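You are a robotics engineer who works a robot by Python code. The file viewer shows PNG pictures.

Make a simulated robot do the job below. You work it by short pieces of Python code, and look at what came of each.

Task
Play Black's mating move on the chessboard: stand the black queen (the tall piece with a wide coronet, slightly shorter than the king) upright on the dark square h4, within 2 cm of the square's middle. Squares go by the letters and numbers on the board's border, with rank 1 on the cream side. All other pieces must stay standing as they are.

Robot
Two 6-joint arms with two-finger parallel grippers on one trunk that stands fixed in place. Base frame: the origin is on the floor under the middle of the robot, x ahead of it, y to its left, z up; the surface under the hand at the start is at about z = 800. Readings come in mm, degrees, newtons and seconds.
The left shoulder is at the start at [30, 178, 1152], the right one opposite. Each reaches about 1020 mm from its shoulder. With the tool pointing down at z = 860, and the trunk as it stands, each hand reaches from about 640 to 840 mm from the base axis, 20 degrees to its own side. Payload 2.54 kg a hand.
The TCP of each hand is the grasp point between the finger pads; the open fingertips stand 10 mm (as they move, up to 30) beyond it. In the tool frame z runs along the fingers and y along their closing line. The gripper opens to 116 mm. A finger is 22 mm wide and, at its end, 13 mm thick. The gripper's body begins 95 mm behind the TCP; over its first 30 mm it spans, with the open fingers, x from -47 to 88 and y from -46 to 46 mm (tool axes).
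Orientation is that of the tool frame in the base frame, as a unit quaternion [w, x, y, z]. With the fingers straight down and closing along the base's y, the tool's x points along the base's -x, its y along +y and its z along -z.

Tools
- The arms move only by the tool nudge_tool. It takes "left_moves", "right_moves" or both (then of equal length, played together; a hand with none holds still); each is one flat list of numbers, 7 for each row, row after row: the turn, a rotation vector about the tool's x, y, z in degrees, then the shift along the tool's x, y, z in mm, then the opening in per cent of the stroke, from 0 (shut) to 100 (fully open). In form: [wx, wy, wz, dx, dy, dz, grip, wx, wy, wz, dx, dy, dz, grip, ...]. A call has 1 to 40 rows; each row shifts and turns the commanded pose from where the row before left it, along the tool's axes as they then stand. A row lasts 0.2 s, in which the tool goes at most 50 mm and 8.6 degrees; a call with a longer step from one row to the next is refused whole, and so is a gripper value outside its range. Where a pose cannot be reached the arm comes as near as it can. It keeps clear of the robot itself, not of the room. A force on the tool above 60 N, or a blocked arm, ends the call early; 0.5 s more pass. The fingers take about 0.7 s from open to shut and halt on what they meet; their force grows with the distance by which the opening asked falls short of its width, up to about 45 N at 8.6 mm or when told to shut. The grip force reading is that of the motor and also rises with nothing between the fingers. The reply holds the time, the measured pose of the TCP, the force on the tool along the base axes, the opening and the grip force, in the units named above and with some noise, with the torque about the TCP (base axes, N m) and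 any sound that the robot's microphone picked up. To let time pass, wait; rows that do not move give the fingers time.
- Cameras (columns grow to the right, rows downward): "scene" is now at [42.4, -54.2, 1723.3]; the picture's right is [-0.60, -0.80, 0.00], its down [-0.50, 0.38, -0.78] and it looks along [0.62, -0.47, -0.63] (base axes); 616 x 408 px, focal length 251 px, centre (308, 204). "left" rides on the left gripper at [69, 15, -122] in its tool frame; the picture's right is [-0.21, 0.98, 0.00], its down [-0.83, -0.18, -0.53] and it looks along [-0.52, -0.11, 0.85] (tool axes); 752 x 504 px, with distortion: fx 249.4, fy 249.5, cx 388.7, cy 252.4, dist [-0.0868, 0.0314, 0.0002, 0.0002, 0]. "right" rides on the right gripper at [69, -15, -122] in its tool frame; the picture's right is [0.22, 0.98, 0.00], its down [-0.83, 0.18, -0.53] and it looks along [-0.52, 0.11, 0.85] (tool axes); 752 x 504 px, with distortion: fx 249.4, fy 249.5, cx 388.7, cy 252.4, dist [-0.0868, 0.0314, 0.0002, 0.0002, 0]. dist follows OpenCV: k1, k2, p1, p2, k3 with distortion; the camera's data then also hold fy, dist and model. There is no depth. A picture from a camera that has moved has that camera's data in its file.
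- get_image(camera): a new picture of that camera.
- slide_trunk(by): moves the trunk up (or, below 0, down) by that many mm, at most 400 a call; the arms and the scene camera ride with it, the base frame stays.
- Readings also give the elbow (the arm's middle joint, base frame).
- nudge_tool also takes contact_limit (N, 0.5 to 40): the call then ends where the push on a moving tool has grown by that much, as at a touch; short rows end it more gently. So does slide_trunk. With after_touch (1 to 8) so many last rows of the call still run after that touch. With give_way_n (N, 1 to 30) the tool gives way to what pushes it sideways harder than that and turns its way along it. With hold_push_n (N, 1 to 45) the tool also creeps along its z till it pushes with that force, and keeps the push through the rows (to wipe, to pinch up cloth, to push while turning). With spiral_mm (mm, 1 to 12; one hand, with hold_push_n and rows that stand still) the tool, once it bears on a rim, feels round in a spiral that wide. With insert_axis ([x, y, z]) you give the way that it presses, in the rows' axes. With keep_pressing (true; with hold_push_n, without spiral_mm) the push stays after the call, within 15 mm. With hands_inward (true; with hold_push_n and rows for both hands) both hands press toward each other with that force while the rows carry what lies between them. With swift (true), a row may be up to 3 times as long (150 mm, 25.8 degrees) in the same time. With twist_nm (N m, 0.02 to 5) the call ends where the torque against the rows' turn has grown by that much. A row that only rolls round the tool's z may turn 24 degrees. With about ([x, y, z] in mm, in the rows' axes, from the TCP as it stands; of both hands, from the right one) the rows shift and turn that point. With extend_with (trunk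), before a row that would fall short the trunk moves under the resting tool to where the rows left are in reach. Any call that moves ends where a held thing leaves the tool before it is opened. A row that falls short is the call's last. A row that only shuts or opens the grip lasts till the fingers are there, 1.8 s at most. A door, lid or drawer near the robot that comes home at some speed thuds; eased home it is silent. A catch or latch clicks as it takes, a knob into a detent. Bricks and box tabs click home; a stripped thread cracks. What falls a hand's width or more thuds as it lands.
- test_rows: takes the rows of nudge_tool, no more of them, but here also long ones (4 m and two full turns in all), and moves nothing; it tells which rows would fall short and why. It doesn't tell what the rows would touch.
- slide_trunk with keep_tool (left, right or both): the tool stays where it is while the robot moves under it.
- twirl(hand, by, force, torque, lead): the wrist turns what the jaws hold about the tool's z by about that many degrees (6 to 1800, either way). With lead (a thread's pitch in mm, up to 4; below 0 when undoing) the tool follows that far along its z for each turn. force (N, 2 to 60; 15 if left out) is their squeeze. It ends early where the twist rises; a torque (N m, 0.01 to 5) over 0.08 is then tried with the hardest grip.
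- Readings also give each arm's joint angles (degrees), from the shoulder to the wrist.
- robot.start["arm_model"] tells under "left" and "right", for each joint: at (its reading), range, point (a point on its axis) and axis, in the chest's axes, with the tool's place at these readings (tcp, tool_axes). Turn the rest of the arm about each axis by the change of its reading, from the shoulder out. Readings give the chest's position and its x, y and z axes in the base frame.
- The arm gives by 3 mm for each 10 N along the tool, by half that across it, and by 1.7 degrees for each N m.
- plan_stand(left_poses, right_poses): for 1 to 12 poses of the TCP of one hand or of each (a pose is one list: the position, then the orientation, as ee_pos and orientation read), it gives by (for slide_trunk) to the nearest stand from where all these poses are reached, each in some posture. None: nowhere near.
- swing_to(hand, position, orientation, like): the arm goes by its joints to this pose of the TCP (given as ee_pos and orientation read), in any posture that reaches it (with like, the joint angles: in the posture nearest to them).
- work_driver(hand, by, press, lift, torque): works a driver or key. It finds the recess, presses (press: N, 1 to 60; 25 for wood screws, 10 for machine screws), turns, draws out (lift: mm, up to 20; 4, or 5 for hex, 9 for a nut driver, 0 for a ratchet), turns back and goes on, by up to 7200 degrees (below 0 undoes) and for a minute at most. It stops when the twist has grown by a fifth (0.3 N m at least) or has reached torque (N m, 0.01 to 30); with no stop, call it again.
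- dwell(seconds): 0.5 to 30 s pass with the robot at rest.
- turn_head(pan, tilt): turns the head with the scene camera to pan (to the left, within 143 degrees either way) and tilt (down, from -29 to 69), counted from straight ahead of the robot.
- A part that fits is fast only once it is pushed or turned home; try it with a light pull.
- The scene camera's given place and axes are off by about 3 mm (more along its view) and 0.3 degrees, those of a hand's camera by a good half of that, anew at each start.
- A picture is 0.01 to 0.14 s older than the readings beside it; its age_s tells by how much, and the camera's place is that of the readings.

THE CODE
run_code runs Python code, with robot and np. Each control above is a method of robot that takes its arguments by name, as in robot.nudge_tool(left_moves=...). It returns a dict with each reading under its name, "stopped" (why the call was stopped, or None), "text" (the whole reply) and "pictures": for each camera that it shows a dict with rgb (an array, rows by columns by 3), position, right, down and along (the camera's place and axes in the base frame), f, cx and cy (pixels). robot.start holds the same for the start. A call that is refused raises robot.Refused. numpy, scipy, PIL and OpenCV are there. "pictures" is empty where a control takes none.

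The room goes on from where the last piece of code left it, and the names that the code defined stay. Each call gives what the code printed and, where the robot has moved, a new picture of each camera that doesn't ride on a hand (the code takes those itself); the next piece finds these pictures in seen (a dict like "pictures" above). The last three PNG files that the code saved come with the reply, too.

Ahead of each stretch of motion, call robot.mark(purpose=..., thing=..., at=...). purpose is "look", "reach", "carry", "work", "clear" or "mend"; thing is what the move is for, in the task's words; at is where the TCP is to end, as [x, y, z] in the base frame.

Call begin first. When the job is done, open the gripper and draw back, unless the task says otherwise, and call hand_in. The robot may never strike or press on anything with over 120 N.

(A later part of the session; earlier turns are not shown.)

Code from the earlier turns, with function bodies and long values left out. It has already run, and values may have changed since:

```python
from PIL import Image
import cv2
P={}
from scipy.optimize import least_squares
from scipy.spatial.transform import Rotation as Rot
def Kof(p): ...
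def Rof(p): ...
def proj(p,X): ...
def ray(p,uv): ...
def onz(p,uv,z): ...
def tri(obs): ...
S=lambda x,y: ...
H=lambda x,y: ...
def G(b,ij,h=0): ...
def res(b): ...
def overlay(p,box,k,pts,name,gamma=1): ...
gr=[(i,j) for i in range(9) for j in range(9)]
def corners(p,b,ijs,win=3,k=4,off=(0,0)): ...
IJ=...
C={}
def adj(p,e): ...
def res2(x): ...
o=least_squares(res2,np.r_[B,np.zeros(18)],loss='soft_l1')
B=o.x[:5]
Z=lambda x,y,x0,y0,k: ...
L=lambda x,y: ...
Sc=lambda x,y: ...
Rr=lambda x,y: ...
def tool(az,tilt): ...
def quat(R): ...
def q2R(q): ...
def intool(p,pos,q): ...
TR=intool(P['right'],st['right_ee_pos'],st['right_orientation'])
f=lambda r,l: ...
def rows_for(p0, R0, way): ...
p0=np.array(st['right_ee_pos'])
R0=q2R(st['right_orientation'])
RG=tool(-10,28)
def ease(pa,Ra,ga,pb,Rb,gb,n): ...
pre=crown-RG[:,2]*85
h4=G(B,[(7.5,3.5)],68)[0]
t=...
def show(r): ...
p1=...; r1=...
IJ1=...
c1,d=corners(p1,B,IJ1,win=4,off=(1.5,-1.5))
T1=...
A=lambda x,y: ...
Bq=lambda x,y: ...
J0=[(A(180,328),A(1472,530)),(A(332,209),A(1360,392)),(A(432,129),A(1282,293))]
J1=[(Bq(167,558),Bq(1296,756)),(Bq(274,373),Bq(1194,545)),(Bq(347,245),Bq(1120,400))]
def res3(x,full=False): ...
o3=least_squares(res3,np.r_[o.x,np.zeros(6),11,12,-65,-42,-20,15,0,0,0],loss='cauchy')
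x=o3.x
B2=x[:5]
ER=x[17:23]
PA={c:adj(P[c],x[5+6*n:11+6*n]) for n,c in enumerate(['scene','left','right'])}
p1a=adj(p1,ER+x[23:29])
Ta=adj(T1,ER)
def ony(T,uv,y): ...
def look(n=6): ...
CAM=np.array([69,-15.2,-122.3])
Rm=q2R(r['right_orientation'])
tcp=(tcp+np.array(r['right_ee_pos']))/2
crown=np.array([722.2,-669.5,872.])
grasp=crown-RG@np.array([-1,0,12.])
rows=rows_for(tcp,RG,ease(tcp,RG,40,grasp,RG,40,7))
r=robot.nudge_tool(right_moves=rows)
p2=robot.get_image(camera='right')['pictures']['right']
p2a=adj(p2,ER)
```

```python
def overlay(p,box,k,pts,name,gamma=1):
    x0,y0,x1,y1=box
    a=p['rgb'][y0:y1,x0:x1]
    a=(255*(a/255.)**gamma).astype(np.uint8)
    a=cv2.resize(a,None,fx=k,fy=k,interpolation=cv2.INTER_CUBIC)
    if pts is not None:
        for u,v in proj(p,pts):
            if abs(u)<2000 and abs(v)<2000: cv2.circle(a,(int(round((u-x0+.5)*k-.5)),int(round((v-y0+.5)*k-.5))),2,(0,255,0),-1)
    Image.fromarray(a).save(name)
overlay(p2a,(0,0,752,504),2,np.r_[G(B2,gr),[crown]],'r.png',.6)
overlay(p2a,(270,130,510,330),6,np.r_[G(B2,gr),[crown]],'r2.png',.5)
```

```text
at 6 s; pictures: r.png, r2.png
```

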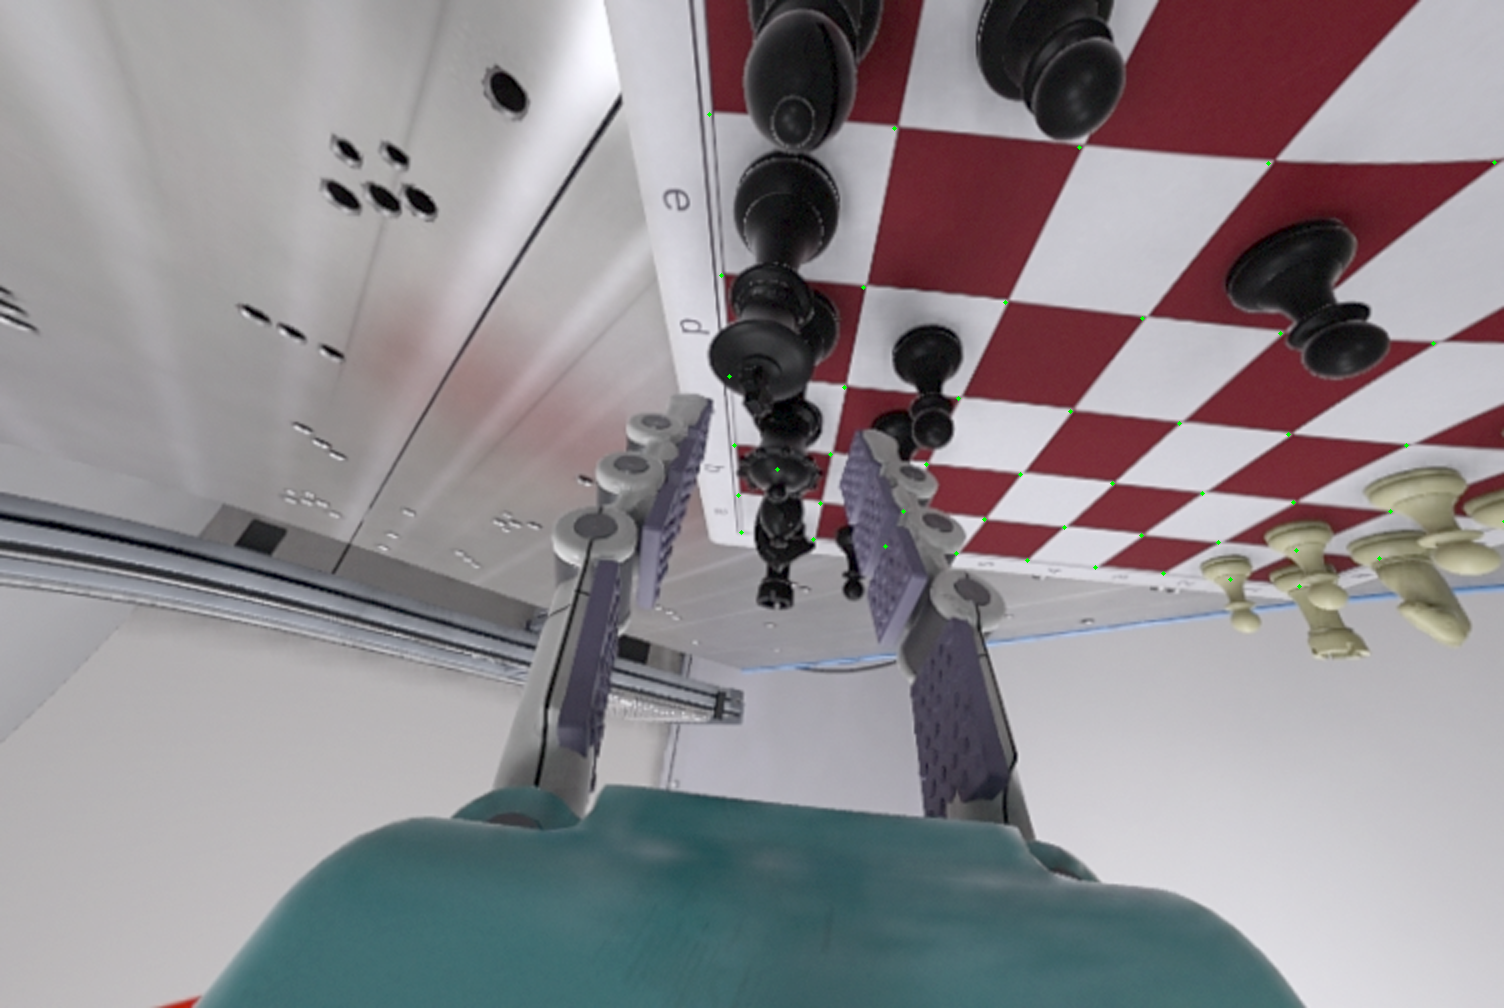

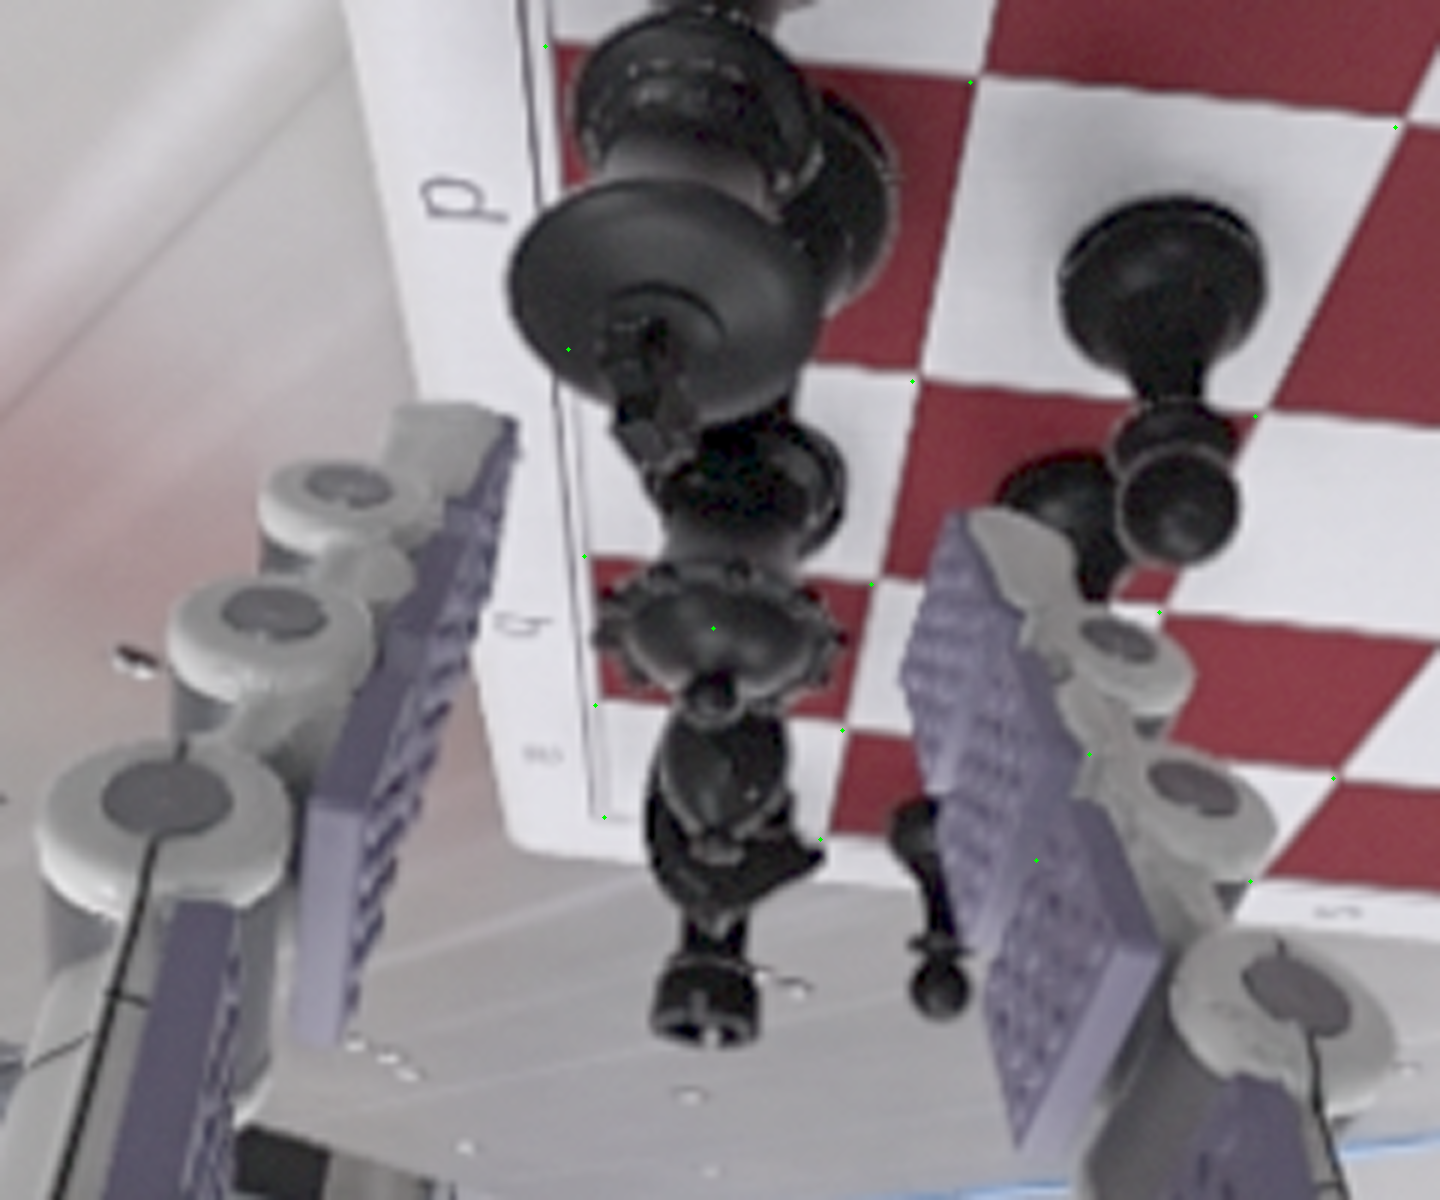

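```python
r=robot.nudge_tool(right_moves=[0,0,0,0,0,0,28, 0,0,0,0,0,0,22, 0,0,0,0,0,0,16, 0,0,0,0,0,0,16]);show(r);rg=r
p3=robot.get_image(camera='right')['pictures']['right'];p3a=adj(p3,ER)
overlay(p3a,(270,130,510,330),6,np.r_[G(B2,gr),[crown]],'r2.png',.5)
```

```text
{'stopped': None, 'time_s': 8.0, 'right_ee_pos': [716.4, -667.3, 881.5], 'right_orientation': [0.242, 0.084, 0.966, -0.02], 'right_ft_force': [-0.2, 0.2, 0.6], 'right_mean force': [0.2, -0.05, -0.09], 'right_moment': [-0.01, 0.02, -0.01], 'right_width': 25.5, 'right_gripper_force': 28.8, 'right_joint angles': [39.5, 74.9, 0.0, 115.6, 14.9, 65.7, -32.9], 'right_elbow': [294.3, -398.1, 1246.2], "right joints allow a turn about the tool's z of": [200.0, -140.0], 'chest position': [3.0, -3.0, 1150.8], 'chest axes': [[1.0, 0.0, -0.0033], [0.0, 1.0, 0.0023], [0.0033, -0.0023, 1.0]]}
at 8 s; pictures: scene, r2.png
```

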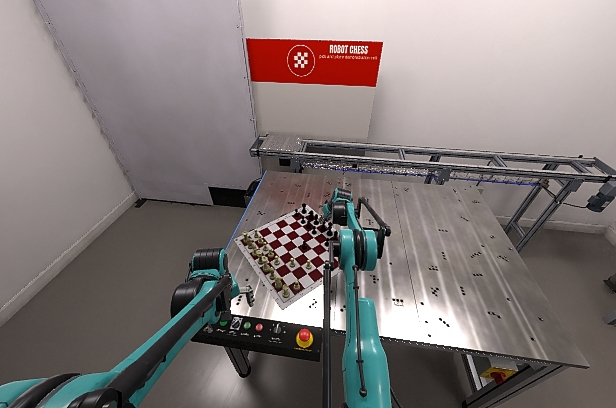

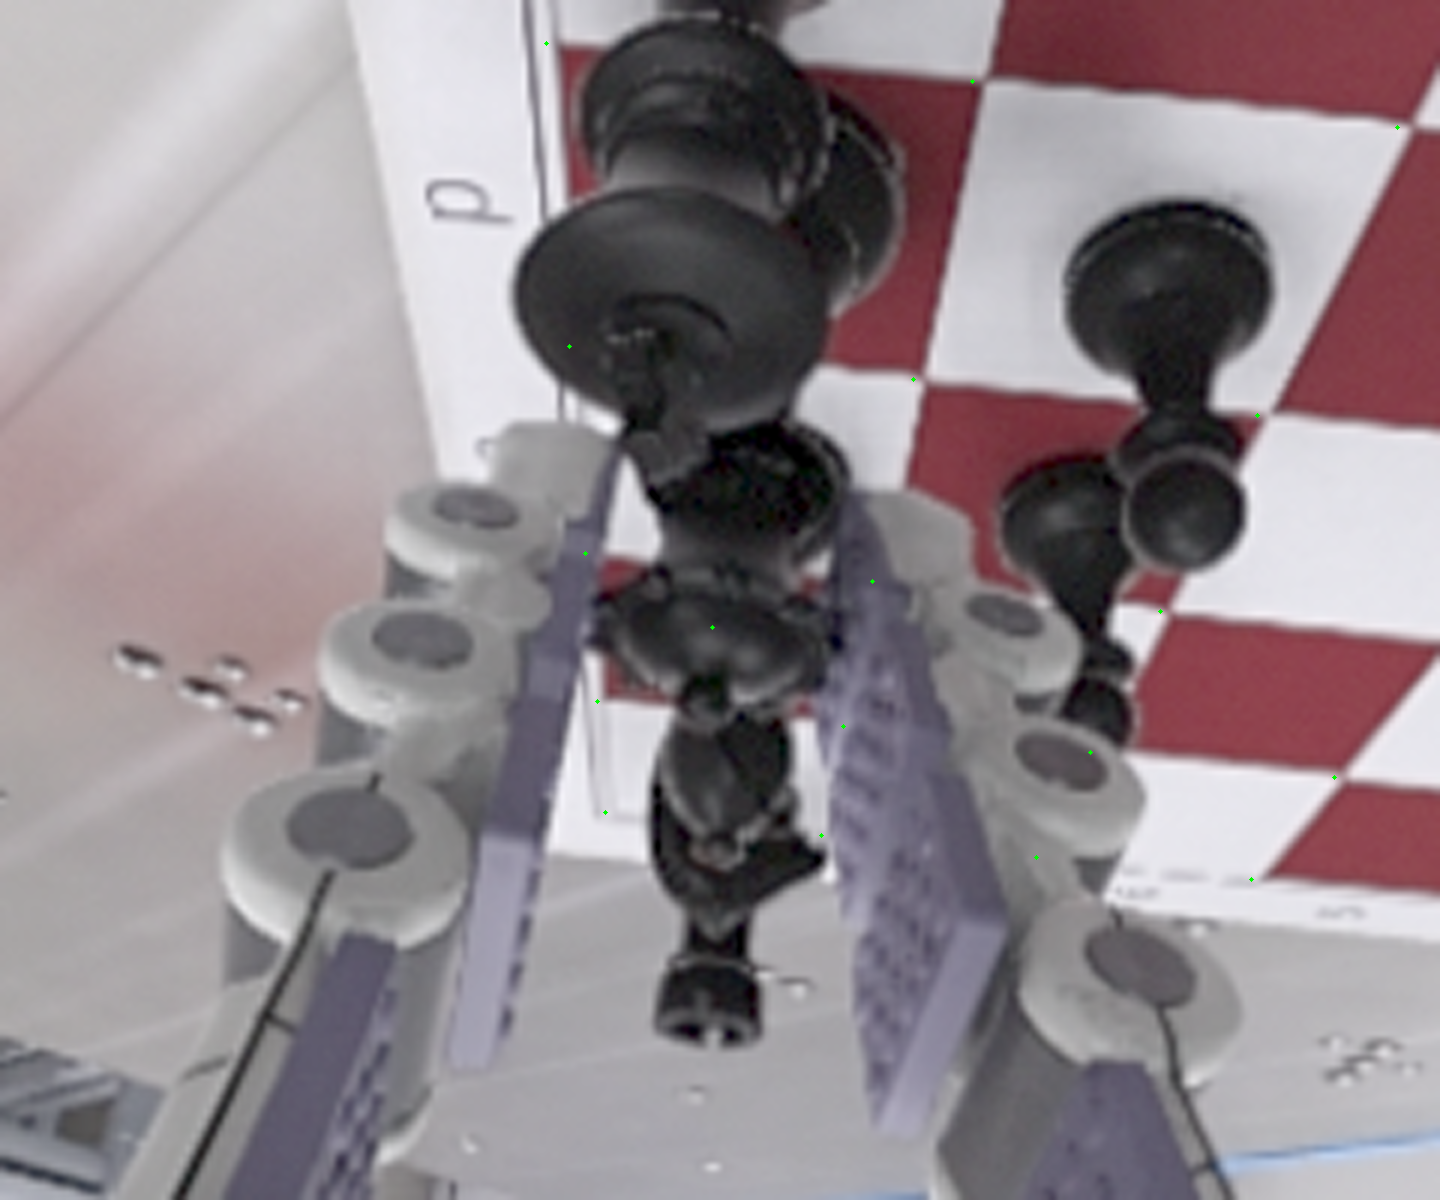

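```python
h4=G(B2,[(7.5,3.5)])[0];D=np.r_[h4[:2]-crown[:2],0];print(h4,D)
g0=np.array([716.2,-667.4,881.6]);place=g0+D
u=D/np.linalg.norm(D);up=np.array([0,0,1.])
def bez(a,b,c,n=40): 
    s=np.linspace(0,1,n)[:,None];return (1-s)**2*a+2*s*(1-s)*b+s*s*c
def line(a,b,n=40): return np.linspace(a,b,n)
def sample(path,n):
    d=np.r_[0,np.cumsum(np.linalg.norm(np.diff(path,axis=0),axis=1))]
    s=(1-np.cos(np.pi*np.arange(1,n+1)/n))/2*d[-1]
    return np.stack([np.interp(s,d,path[:,k]) for k in range(3)],1)
path=np.r_[line(g0,g0+70*up),bez(g0+70*up,g0+110*up,g0+110*up+50*u),line(g0+110*up+50*u,place+105*up-55*u),bez(place+105*up-55*u,place+105*up,place+55*up),line(place+55*up,place+30*up)]
pts=sample(path,22)
rows=rows_for(g0,RG,[(p,RG,16) for p in pts])
t=robot.test_rows(right_moves=rows);print(t['text'])
if 'every row' in t['text']:
    robot.mark(purpose='carry',thing='black queen',at=[float(v) for v in place])
    r=robot.nudge_tool(right_moves=rows);print(r['text'])
    p4=robot.get_image(camera='right')['pictures']['right'];p4a=adj(p4,ER)
    overlay(p4a,(0,0,752,504),2,np.r_[G(B2,gr),[h4]],'r.png',.6)
    overlay(p4a,(270,90,510,290),6,np.r_[G(B2,gr),[h4,h4+30*up,h4+98*up]],'r2.png',.5)
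```

```text
[ 532.29337155 -469.8706917   803.66496252] [-189.90662845  199.6293083     0.        ]
every row is in reach
time_s: 12.8
left_ee_pos: [473.6, -96.0, 994.7]
left_orientation: [-0.001, 0.0, 1.0, 0.001]
left_ft_force: [0.6, 0.6, -0.6]
left_moment: [-0.04, -0.03, -0.05]
left_width: 116.3
left_gripper_force: 0.0
left_joint angles: [-31.7, 29.4, 0.0, 131.7, 0.0, 90.0, 31.7]
left_elbow: [175.4, 88.2, 1460.6]
right_ee_pos: [526.5, -466.8, 911.5]
right_orientation: [0.24, 0.084, 0.967, -0.02]
right_ft_force: [0.5, -0.1, 0.0]
right_moment: [-0.01, 0.0, -0.02]
right_width: 20.7
right_gripper_force: 9.4
right_joint angles: [35.3, 39.2, 0.0, 154.3, 13.0, 64.9, -28.2]
right_elbow: [210.3, -308.9, 1426.6]
right joints allow a turn about the tool's z of: [200.0, -140.0]
trunk travel left (down, up): [-200.0, 340.0]
chest position: [2.6, -1.3, 1150.6]
chest axes: [[1.0, 0.0, -0.0028], [0.0, 1.0, 0.0017], [0.0028, -0.0017, 1.0]]
head pan, tilt: [-37.0, 39.0]
at 13 s; pictures: scene, r.png, r2.png
```

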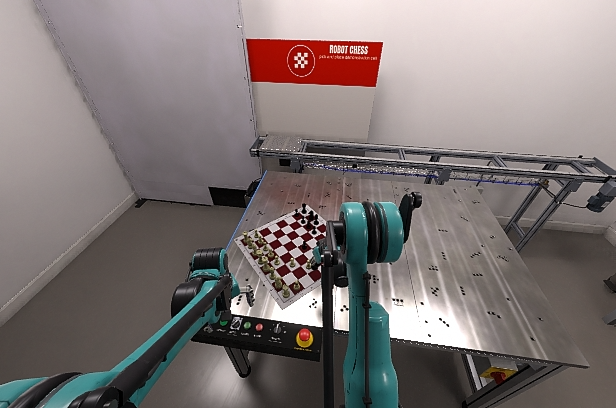

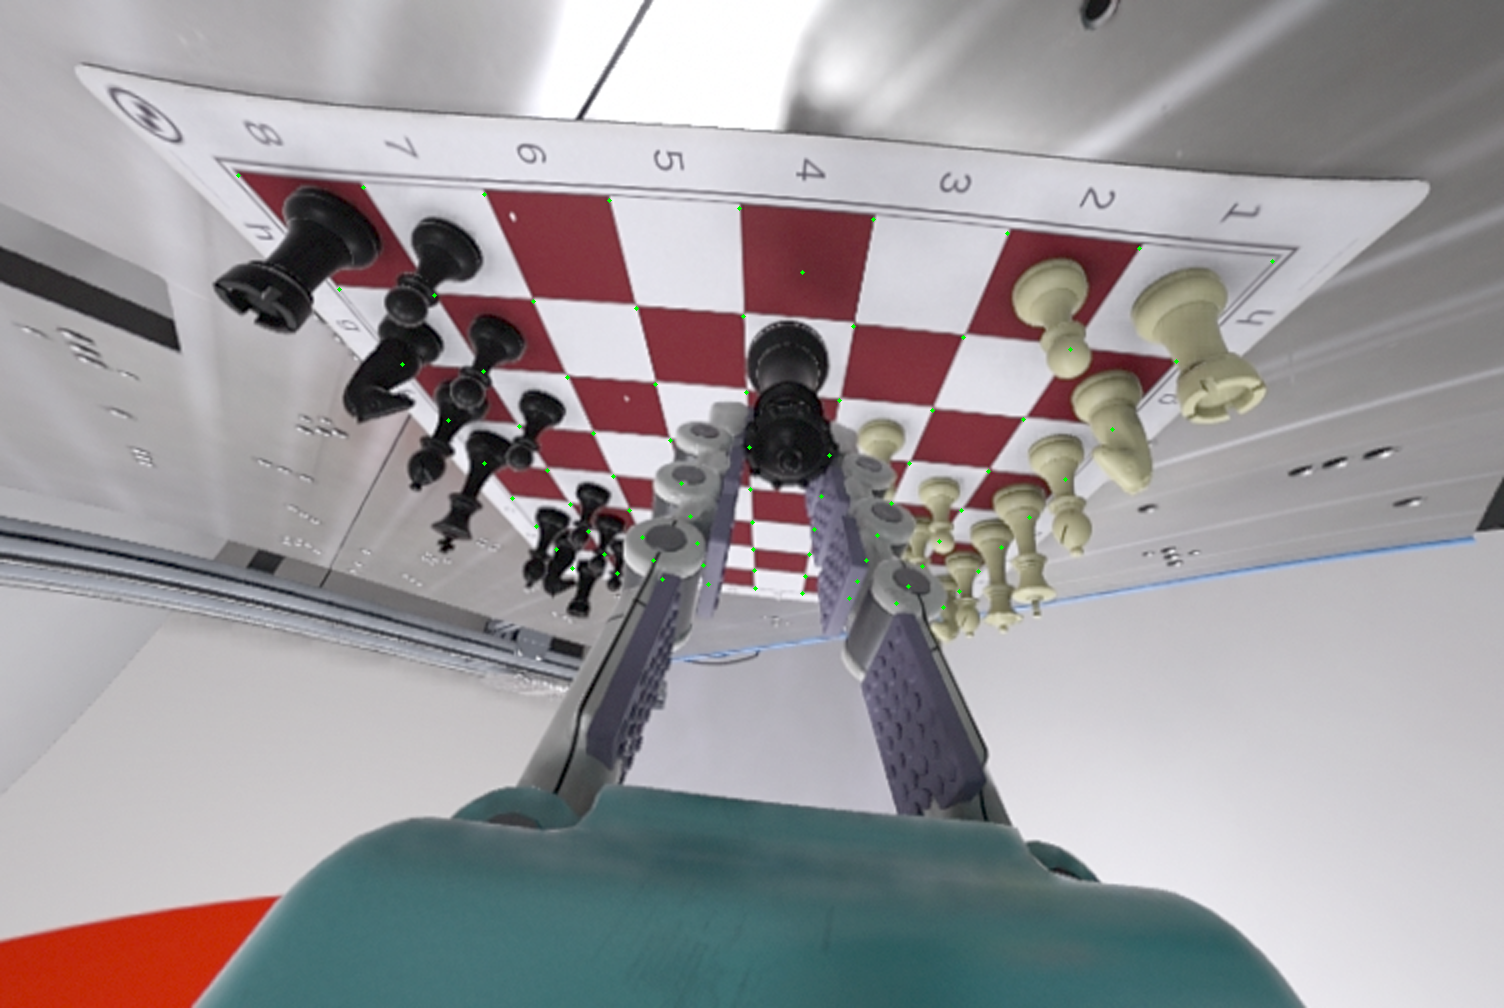

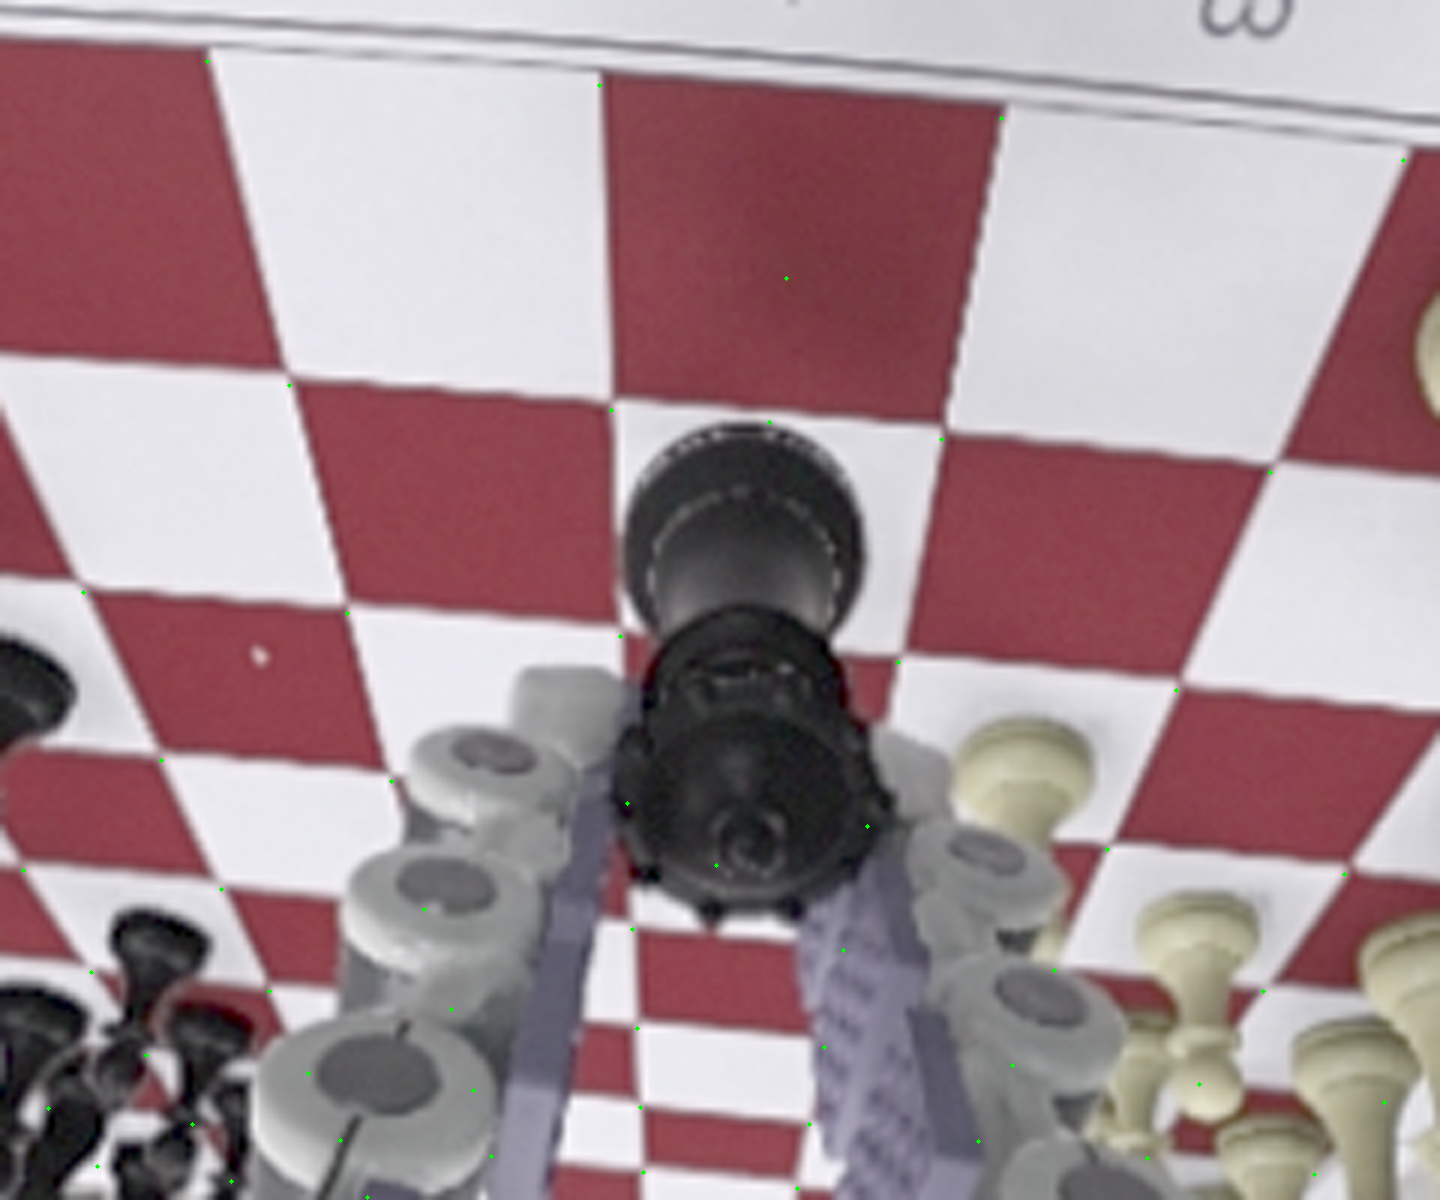

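```python
p5=look(6);p5a=adj(p5,ER)
overlay(p5a,(355,150,435,255),12,None,'a.png',.42)
overlay(p2a,(350,130,430,260),10,None,'b.png',.42)
overlay(p5a,(465,235,545,330),12,None,'c.png',.9)
print(np.abs(p5['rgb'][160:245,370:420].astype(float)-p4['rgb'][160:245,370:420]).mean())
B6=lambda x,y:Z(x,y,270,130,6)
IJ2=[(5,7),(5,6),(5,5),(4,7),(4,6),(4,5),(4,3),(3,7),(3,5),(3,4),(3,3),(3,2),(2,7),(2,5),(2,4),(2,3),(2,2),(1,5),(1,4),(1,3),(1,2)]
c2,d=corners(p2a,B2,IJ2,win=4,off=(1.5,-1));print(d.round(1).tolist())
IJ4=[(7,2),(7,3),(7,4),(7,5),(7,6),(6,1),(6,2),(6,3),(6,5),(6,6),(5,1),(5,2),(5,6),(4,6)]
c4,d=corners(p5a,B2,IJ4,win=4,off=(.5,-1.5));print(d.round(1).tolist())
def fitcam(p,IJ,c):
    f=lambda e:np.r_[((proj(adj(p,e),G(B2,IJ))-c)/.2).ravel(),e/np.array([.2,.2,.2,1.5,1.5,1.5])]
    s=least_squares(f,np.zeros(6),loss='soft_l1');print(s.x.round(2),np.abs(s.fun).max());return adj(p,s.x)
p2b=fitcam(p2a,IJ2,c2);p5b=fitcam(p5a,IJ4,c4)
```

```text
cam [ 406.3 -462.9  987.6] [0.00000000e+00 5.68434189e-14 0.00000000e+00] ['stopped', 'text', 'taken', 'pictures']
2.3937254901960783
[[0.2, -0.0], [0.8, -1.0], [1.7, -0.5], [-0.0, -0.1], [0.3, -0.2], [0.8, 0.1], [2.1, -0.1], [-0.1, -0.1], [0.1, 0.3], [0.0, 0.4], [0.6, 0.5], [1.5, 0.6], [-0.5, 0.1], [-0.3, 0.6], [-0.2, 0.4], [-0.2, 0.6], [0.3, 0.6], [-0.5, 0.6], [-0.6, 0.6], [-0.3, 0.7], [0.0, 0.8]]
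[[0.4, -0.2], [0.2, -0.3], [-0.5, 0.0], [-0.7, -0.4], [-0.9, -0.0], [0.6, 0.0], [0.2, 0.0], [-0.1, 0.2], [-0.8, 0.1], [-1.0, -0.1], [0.4, 0.2], [-0.0, 0.6], [-0.8, 0.4], [-0.7, 0.6]]
[ 0.09  0.13  0.1  -0.43  0.43  0.25] 3.043668970545639
[ 0.14  0.01 -0.04 -0.24  0.45  1.54] 1.5565674502363436
at 13 s; pictures: a.png, b.png, c.png
```

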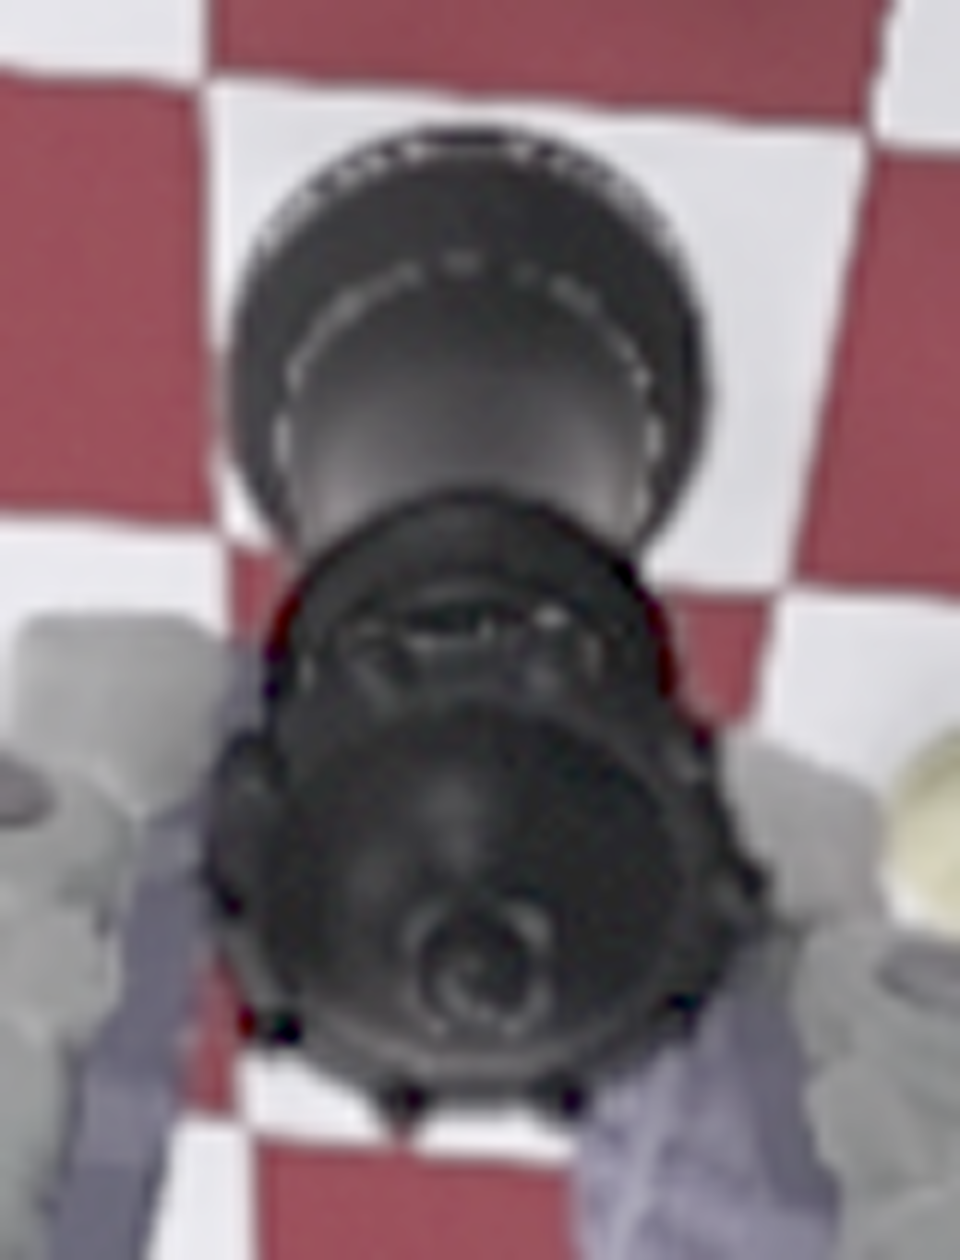

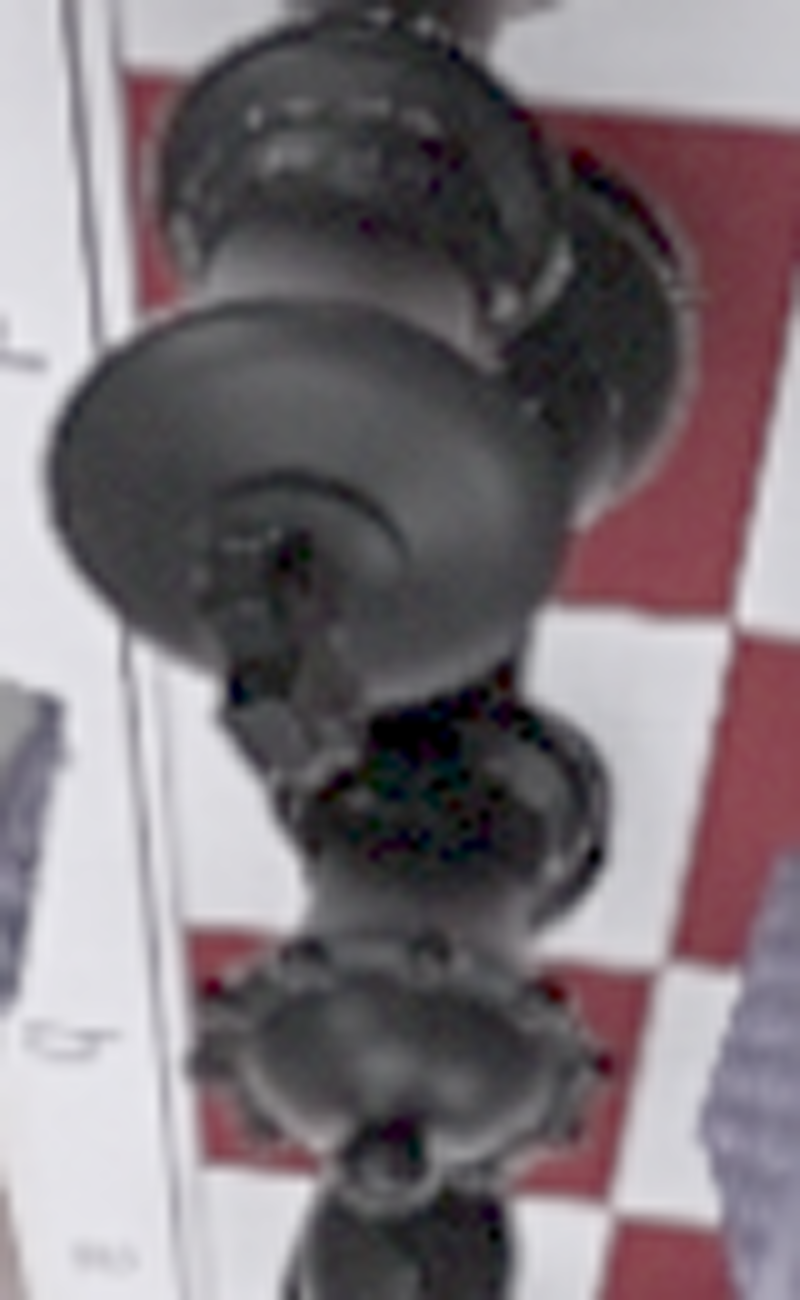

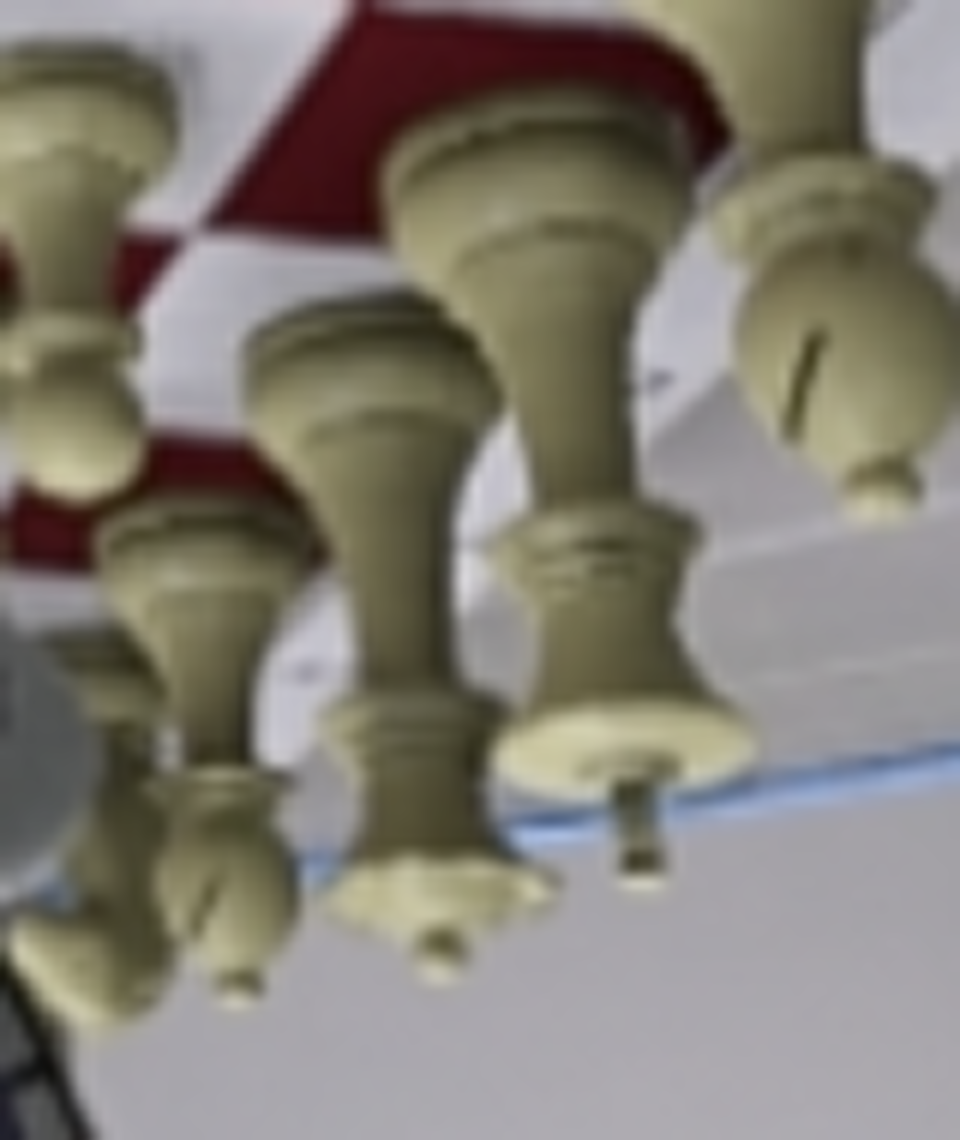

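```python
a_=lambda L:np.array([Z(x,y,355,150,12) for x,y in L]);b_=lambda L:np.array([Z(x,y,350,130,10) for x,y in L]);c_=lambda L:np.array([Z(x,y,465,235,12) for x,y in L])
OA=dict(base=a_([(468,122),(330,160),(255,255),(229,380),(255,510),(610,168),(680,265),(710,390),(685,505)]),
 step=a_([(460,263),(400,275),(345,312),(297,372),(283,440),(530,272),(578,295),(640,375),(652,435),(640,510)]),
 collar=a_([(475,487),(370,520),(300,590),(267,690),(580,525),(645,595),(675,690)]),
 pearl=a_([(245,765),(228,895),(278,1025),(403,1100),(565,1098),(688,1008),(745,885),(700,750)]),fin=a_([(478,970)]))
OB=dict(base=b_([(580,150),(650,205),(690,290),(685,380),(640,465)]),collar=b_([(520,703),(580,745),(608,815),(590,880),(545,920),(280,810)]),
 pearl=b_([(303,955),(428,948),(547,997),(595,1065),(570,1130),(483,1172),(262,1135),(207,1062),(215,1000)]),fin=b_([(385,1155)]))
OC=dict(base=c_([(243,370),(290,315),(380,293),(503,395)]),step=c_([(305,437),(380,415),(455,425)]),collar=c_([(325,718),(410,688),(505,712)]),fin=c_([(440,952)]))
th=np.linspace(0,2*np.pi,120,endpoint=False)
def ring(f,ax,h,r_):
    e1=np.cross(ax,[0,1,0]);e1/=np.linalg.norm(e1);e2=np.cross(ax,e1)
    return f+ax*h+r_*(np.cos(th)[:,None]*e1+np.sin(th)[:,None]*e2)
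from scipy.spatial import ConvexHull
def sd(poly,pts):
    eq=ConvexHull(poly).equations
    return (pts@eq[:,:2].T+eq[:,2]).max(1)
def qres(p,O,f,ax,m):
    rb,hs,rs,hc,rc,hp,rp,hf=m;out=[]
    for k,v in O.items():
        if k=='fin': out.append(proj(p,f+ax*hf)[0]-v[0]);continue
        X={'base':lambda:np.r_[ring(f,ax,0,rb),ring(f,ax,3,rb)],'step':lambda:ring(f,ax,hs,rs),'collar':lambda:np.r_[ring(f,ax,hc-.7,rc),ring(f,ax,hc+.7,rc)],'pearl':lambda:ring(f,ax,hp,rp)}[k]()
        out.append(sd(proj(p,X),v))
    return np.concatenate(out)
def axis(a,b): v=np.array([np.tan(np.radians(a)),np.tan(np.radians(b)),1]);return v/np.linalg.norm(v)
zb=B2[2]
def res5(x):
    m=x[:8];fb=np.r_[x[8:10],zb]
    return np.r_[qres(p2b,OB,fb,up,m),qres(p5b,OC,np.r_[x[10:12],zb],up,m),qres(p5b,OA,x[12:15],axis(*x[15:17]),m),
       proj(PA['left'],fb+up*m[7])[0]-L(566,858)[1],proj(PA['left'],fb+up*m[3])[0]-L(712,712)[1],proj(p1a,fb+up*m[7])[0]-Bq(716,183)]/.4
s5=least_squares(res5,np.r_[15.5,13,11.5,48,10.3,69,12,76,722,-669.5,G(B2,[(3.5,.5)])[0][:2],560,-472,838,-25,3],loss='soft_l1',diff_step=1e-5)
print(s5.x.round(2),(s5.fun*.4).round(1));print(np.sqrt(np.diag(np.linalg.inv(s5.jac.T@s5.jac))).round(2))
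m=s5.x[:8];foot=s5.x[12:15];ax=axis(*s5.x[15:17])
Rn=q2R(r['right_orientation']);tcp=np.array(r['right_ee_pos'])
print('tilt',np.degrees(np.arccos(ax[2])),'ax tool',Rn.T@ax,'foot tool',Rn.T@(foot-tcp),'collar tool',Rn.T@(foot+ax*m[3]-tcp),'crown',Rn.T@(foot+ax*m[5]-tcp))
def qpts(f,ax): return np.r_[ring(f,ax,0,m[0]),ring(f,ax,m[1],m[2]),ring(f,ax,m[3],m[4]),ring(f,ax,m[5],m[6]),ring(f,ax,m[7],.5)][::3]
overlay(p5b,(355,150,435,255),12,qpts(foot,ax),'a.png',.42)
pl=robot.get_image(camera='left')['pictures']['left'];EL=x[11:17];pla=adj(pl,EL)
overlay(pla,(60,220,230,340),8,qpts(foot,ax)[::2],'l.png',.55)
```

```text
[  15.83   13.83   11.51   49.3    10.94   69.58   12.26   76.14  723.83
 -669.45  734.56 -315.26  548.75 -472.29  840.5   -24.12    4.79] [-0.1 -0.7 -0.8 -0.4  1.5  0.7  0.8  1.   1.4  1.9 -1.7 -0.1  0.3 -0.1
 -0.4 -0.2  0.4  0.5 -0.3  0.2  0.4  0.3 -0.2  0.1  0.3  0.6  0.   0.1
 -0.2 -0.2  0.2 -0.5  0.2  0.1  0.3  0.5 -0.2 -0.4  0.9  0.2 -0.6  0.
  1.2  0.   0.1 -0.2  0.1  0.   0.1  0.1 -0.1 -0.1  0.1  0.7  0.1 -0.4
 -0.2 -0.3 -0.9 -0.8  0.5 -0.9 -0.2  0.   0.2 -0.4  0.3  0.2  0.2 -0.6
  1.5 -0.2  0.7  0.3  0.2  0.9]
[0.21 0.54 0.17 0.48 0.26 0.29 0.15 0.35 0.37 0.14 0.86 0.46 1.2  0.15
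 1.3  0.48 0.19]
tilt 24.49425700516091 ax tool [-0.05888986  0.00647789 -0.99824347] foot tool [12.97288464 -1.70061225 73.44863531] collar tool [10.06973915 -1.38126596 24.23734677] crown [ 8.87536774 -1.24988499  3.99152835]
at 13 s; pictures: a.png, l.png
```

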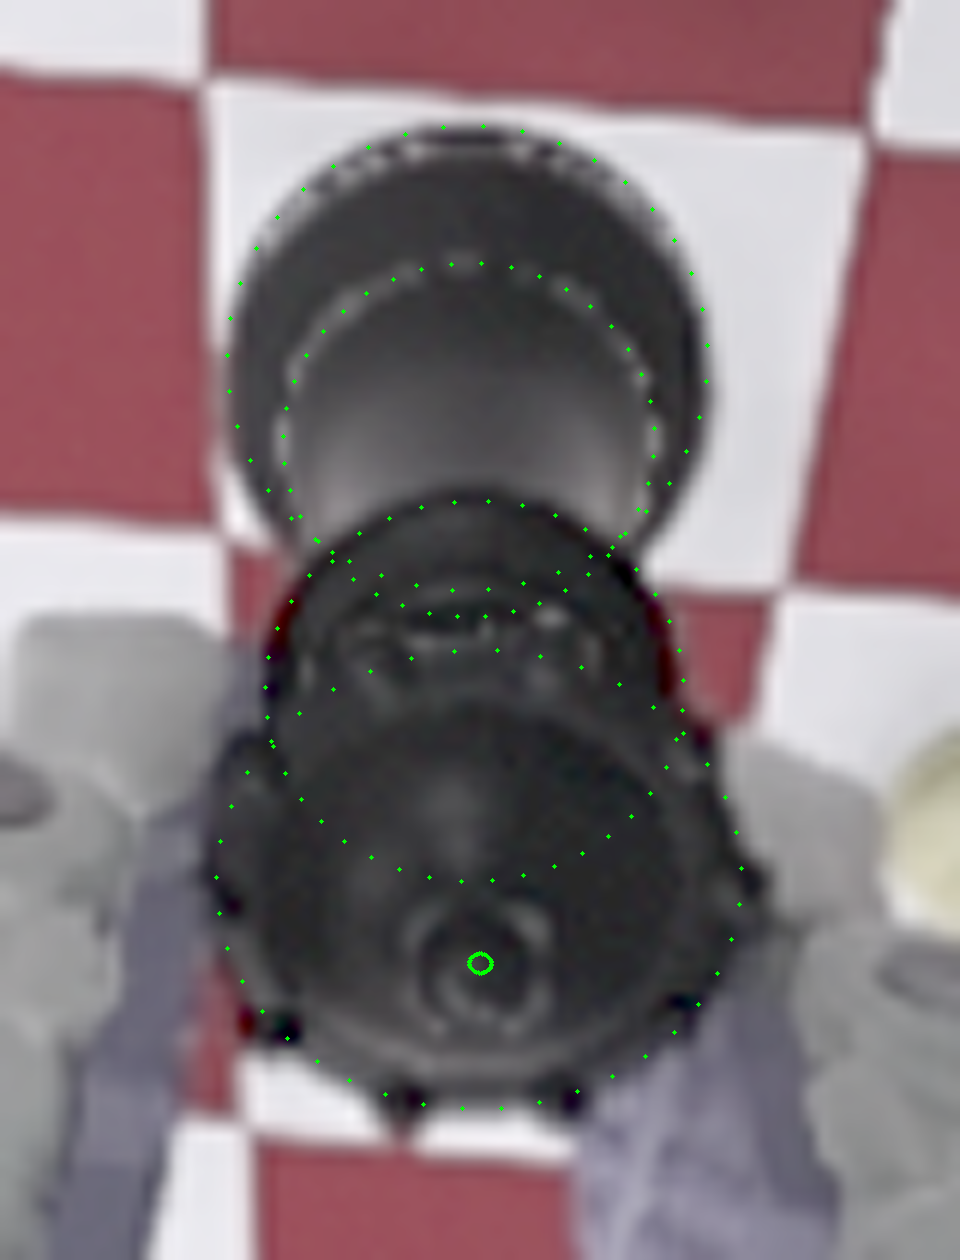

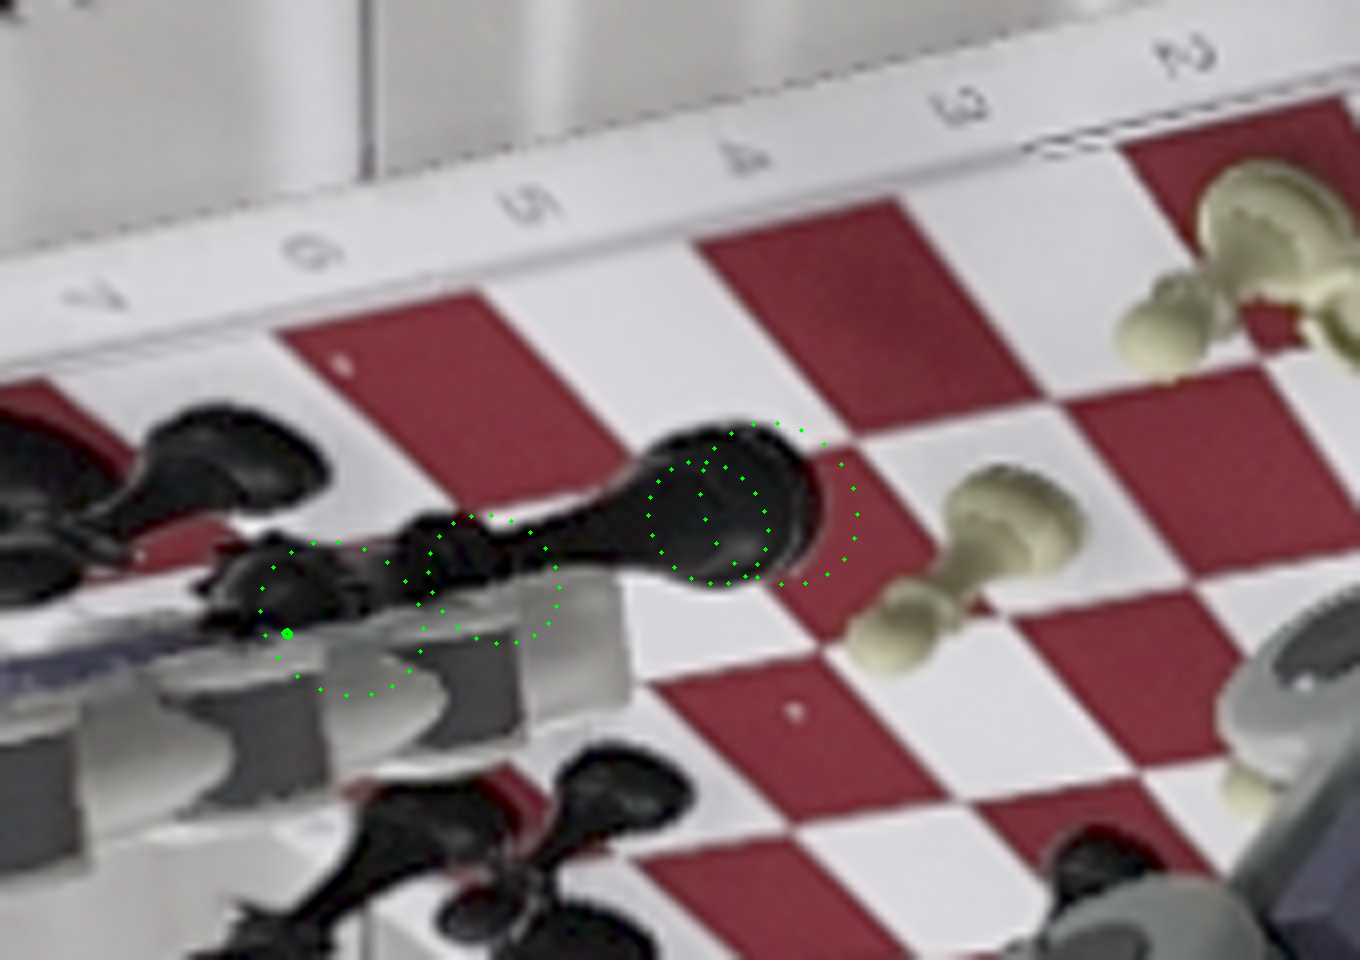

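```python
pl['rgb']=np.mean([robot.get_image(camera='left')['pictures']['left']['rgb'] for _ in range(5)],0).astype(np.uint8);pla=adj(pl,EL)
IJl=[(7,3),(7,4),(6,3),(6,4),(5,4),(5,5),(5,6),(4,6),(1,3),(2,3)]
cl,d=corners(pla,B2,IJl,win=2.5);print(d.round(1).tolist());plb=fitcam(pla,IJl,cl)
l_=lambda L:np.array([Z(x,y,60,220,8) for x,y in L])
OL=dict(base=l_([(735,422),(790,440),(820,500),(795,560),(720,586),(665,437)]),collar=l_([(450,515)]),pearl=l_([(208,587),(237,550),(292,542)]))
def res6(x): return np.r_[res5(x),qres(plb,OL,x[12:15],axis(*x[15:17]),x[:8])/.25]
x0=s5.x.copy();x0[12:15]+=[-5,0,6]
s6=least_squares(res6,x0,diff_step=1e-5)
print(s6.x.round(2),(s6.fun*.4).round(1))
m=s6.x[:8];foot=s6.x[12:15];ax=axis(*s6.x[15:17])
print('tilt',np.degrees(np.arccos(ax[2])),'ax tool',Rn.T@ax,'foot tool',Rn.T@(foot-tcp),'collar tool',Rn.T@(foot+ax*m[3]-tcp),'crown',Rn.T@(foot+ax*m[5]-tcp))
overlay(p5b,(355,150,435,255),10,qpts(foot,ax),'a.png',.42)
overlay(plb,(70,260,175,330),13,qpts(foot,ax)[::2],'l.png',.45)
ps=robot.get_image(camera='scene')['pictures']['scene']
overlay(adj(ps,x[5:11]),(285,240,335,290),20,qpts(foot,ax)[::4],'s.png',.6)
```

```text
[[-0.1, 0.1], [-0.1, -0.0], [-0.2, 0.0], [-0.0, -0.1], [0.1, -0.1], [-0.0, 0.1], [0.1, 0.1], [-0.3, -0.2], [-0.1, 0.1], [-0.1, 0.1]]
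[-0.02  0.03  0.01  0.34  0.05  0.13] 1.1895461998061307
[  15.51   13.91   11.14   49.68   10.72   69.27   11.8    76.07  723.86
 -669.18  734.09 -315.45  544.47 -472.14  844.95  -24.81    4.84] [ 0.2 -0.5 -0.7 -0.3  1.6  1.3  1.1  1.   1.1  1.5 -1.1  0.2  0.4 -0.1
 -0.2  0.4  1.1  1.5  0.9  1.1  0.8  0.3 -0.   0.1  0.3  0.8  0.1  0.1
 -0.1  0.   0.3 -0.3  0.2 -0.1  0.   0.2 -0.6 -0.8  0.5 -0.  -0.7 -0.1
  1.1 -0.   0.  -0.3 -0.1 -0.1  0.1  0.2  0.  -0.   0.2  0.7  0.1 -0.6
 -0.6 -0.3 -1.1 -1.1  0.5 -1.1 -0.6 -0.5 -0.3 -0.8  0.2  0.2  0.2  0.1
  1.6 -0.3  0.7  0.5  0.5  0.9 -0.5  0.3 -0.3 -1.4  0.4  1.4 -0.9 -0.4
 -0.7 -0.7]
tilt 25.17499208926676 ax tool [-0.04701315  0.00502359 -0.99888164] foot tool [14.64693151 -2.27986618 67.52730672] collar tool [12.311297   -2.0302922  17.90241722] crown [11.39034827 -1.93188433 -1.66484745]
at 13 s; pictures: a.png, l.png, s.png
```

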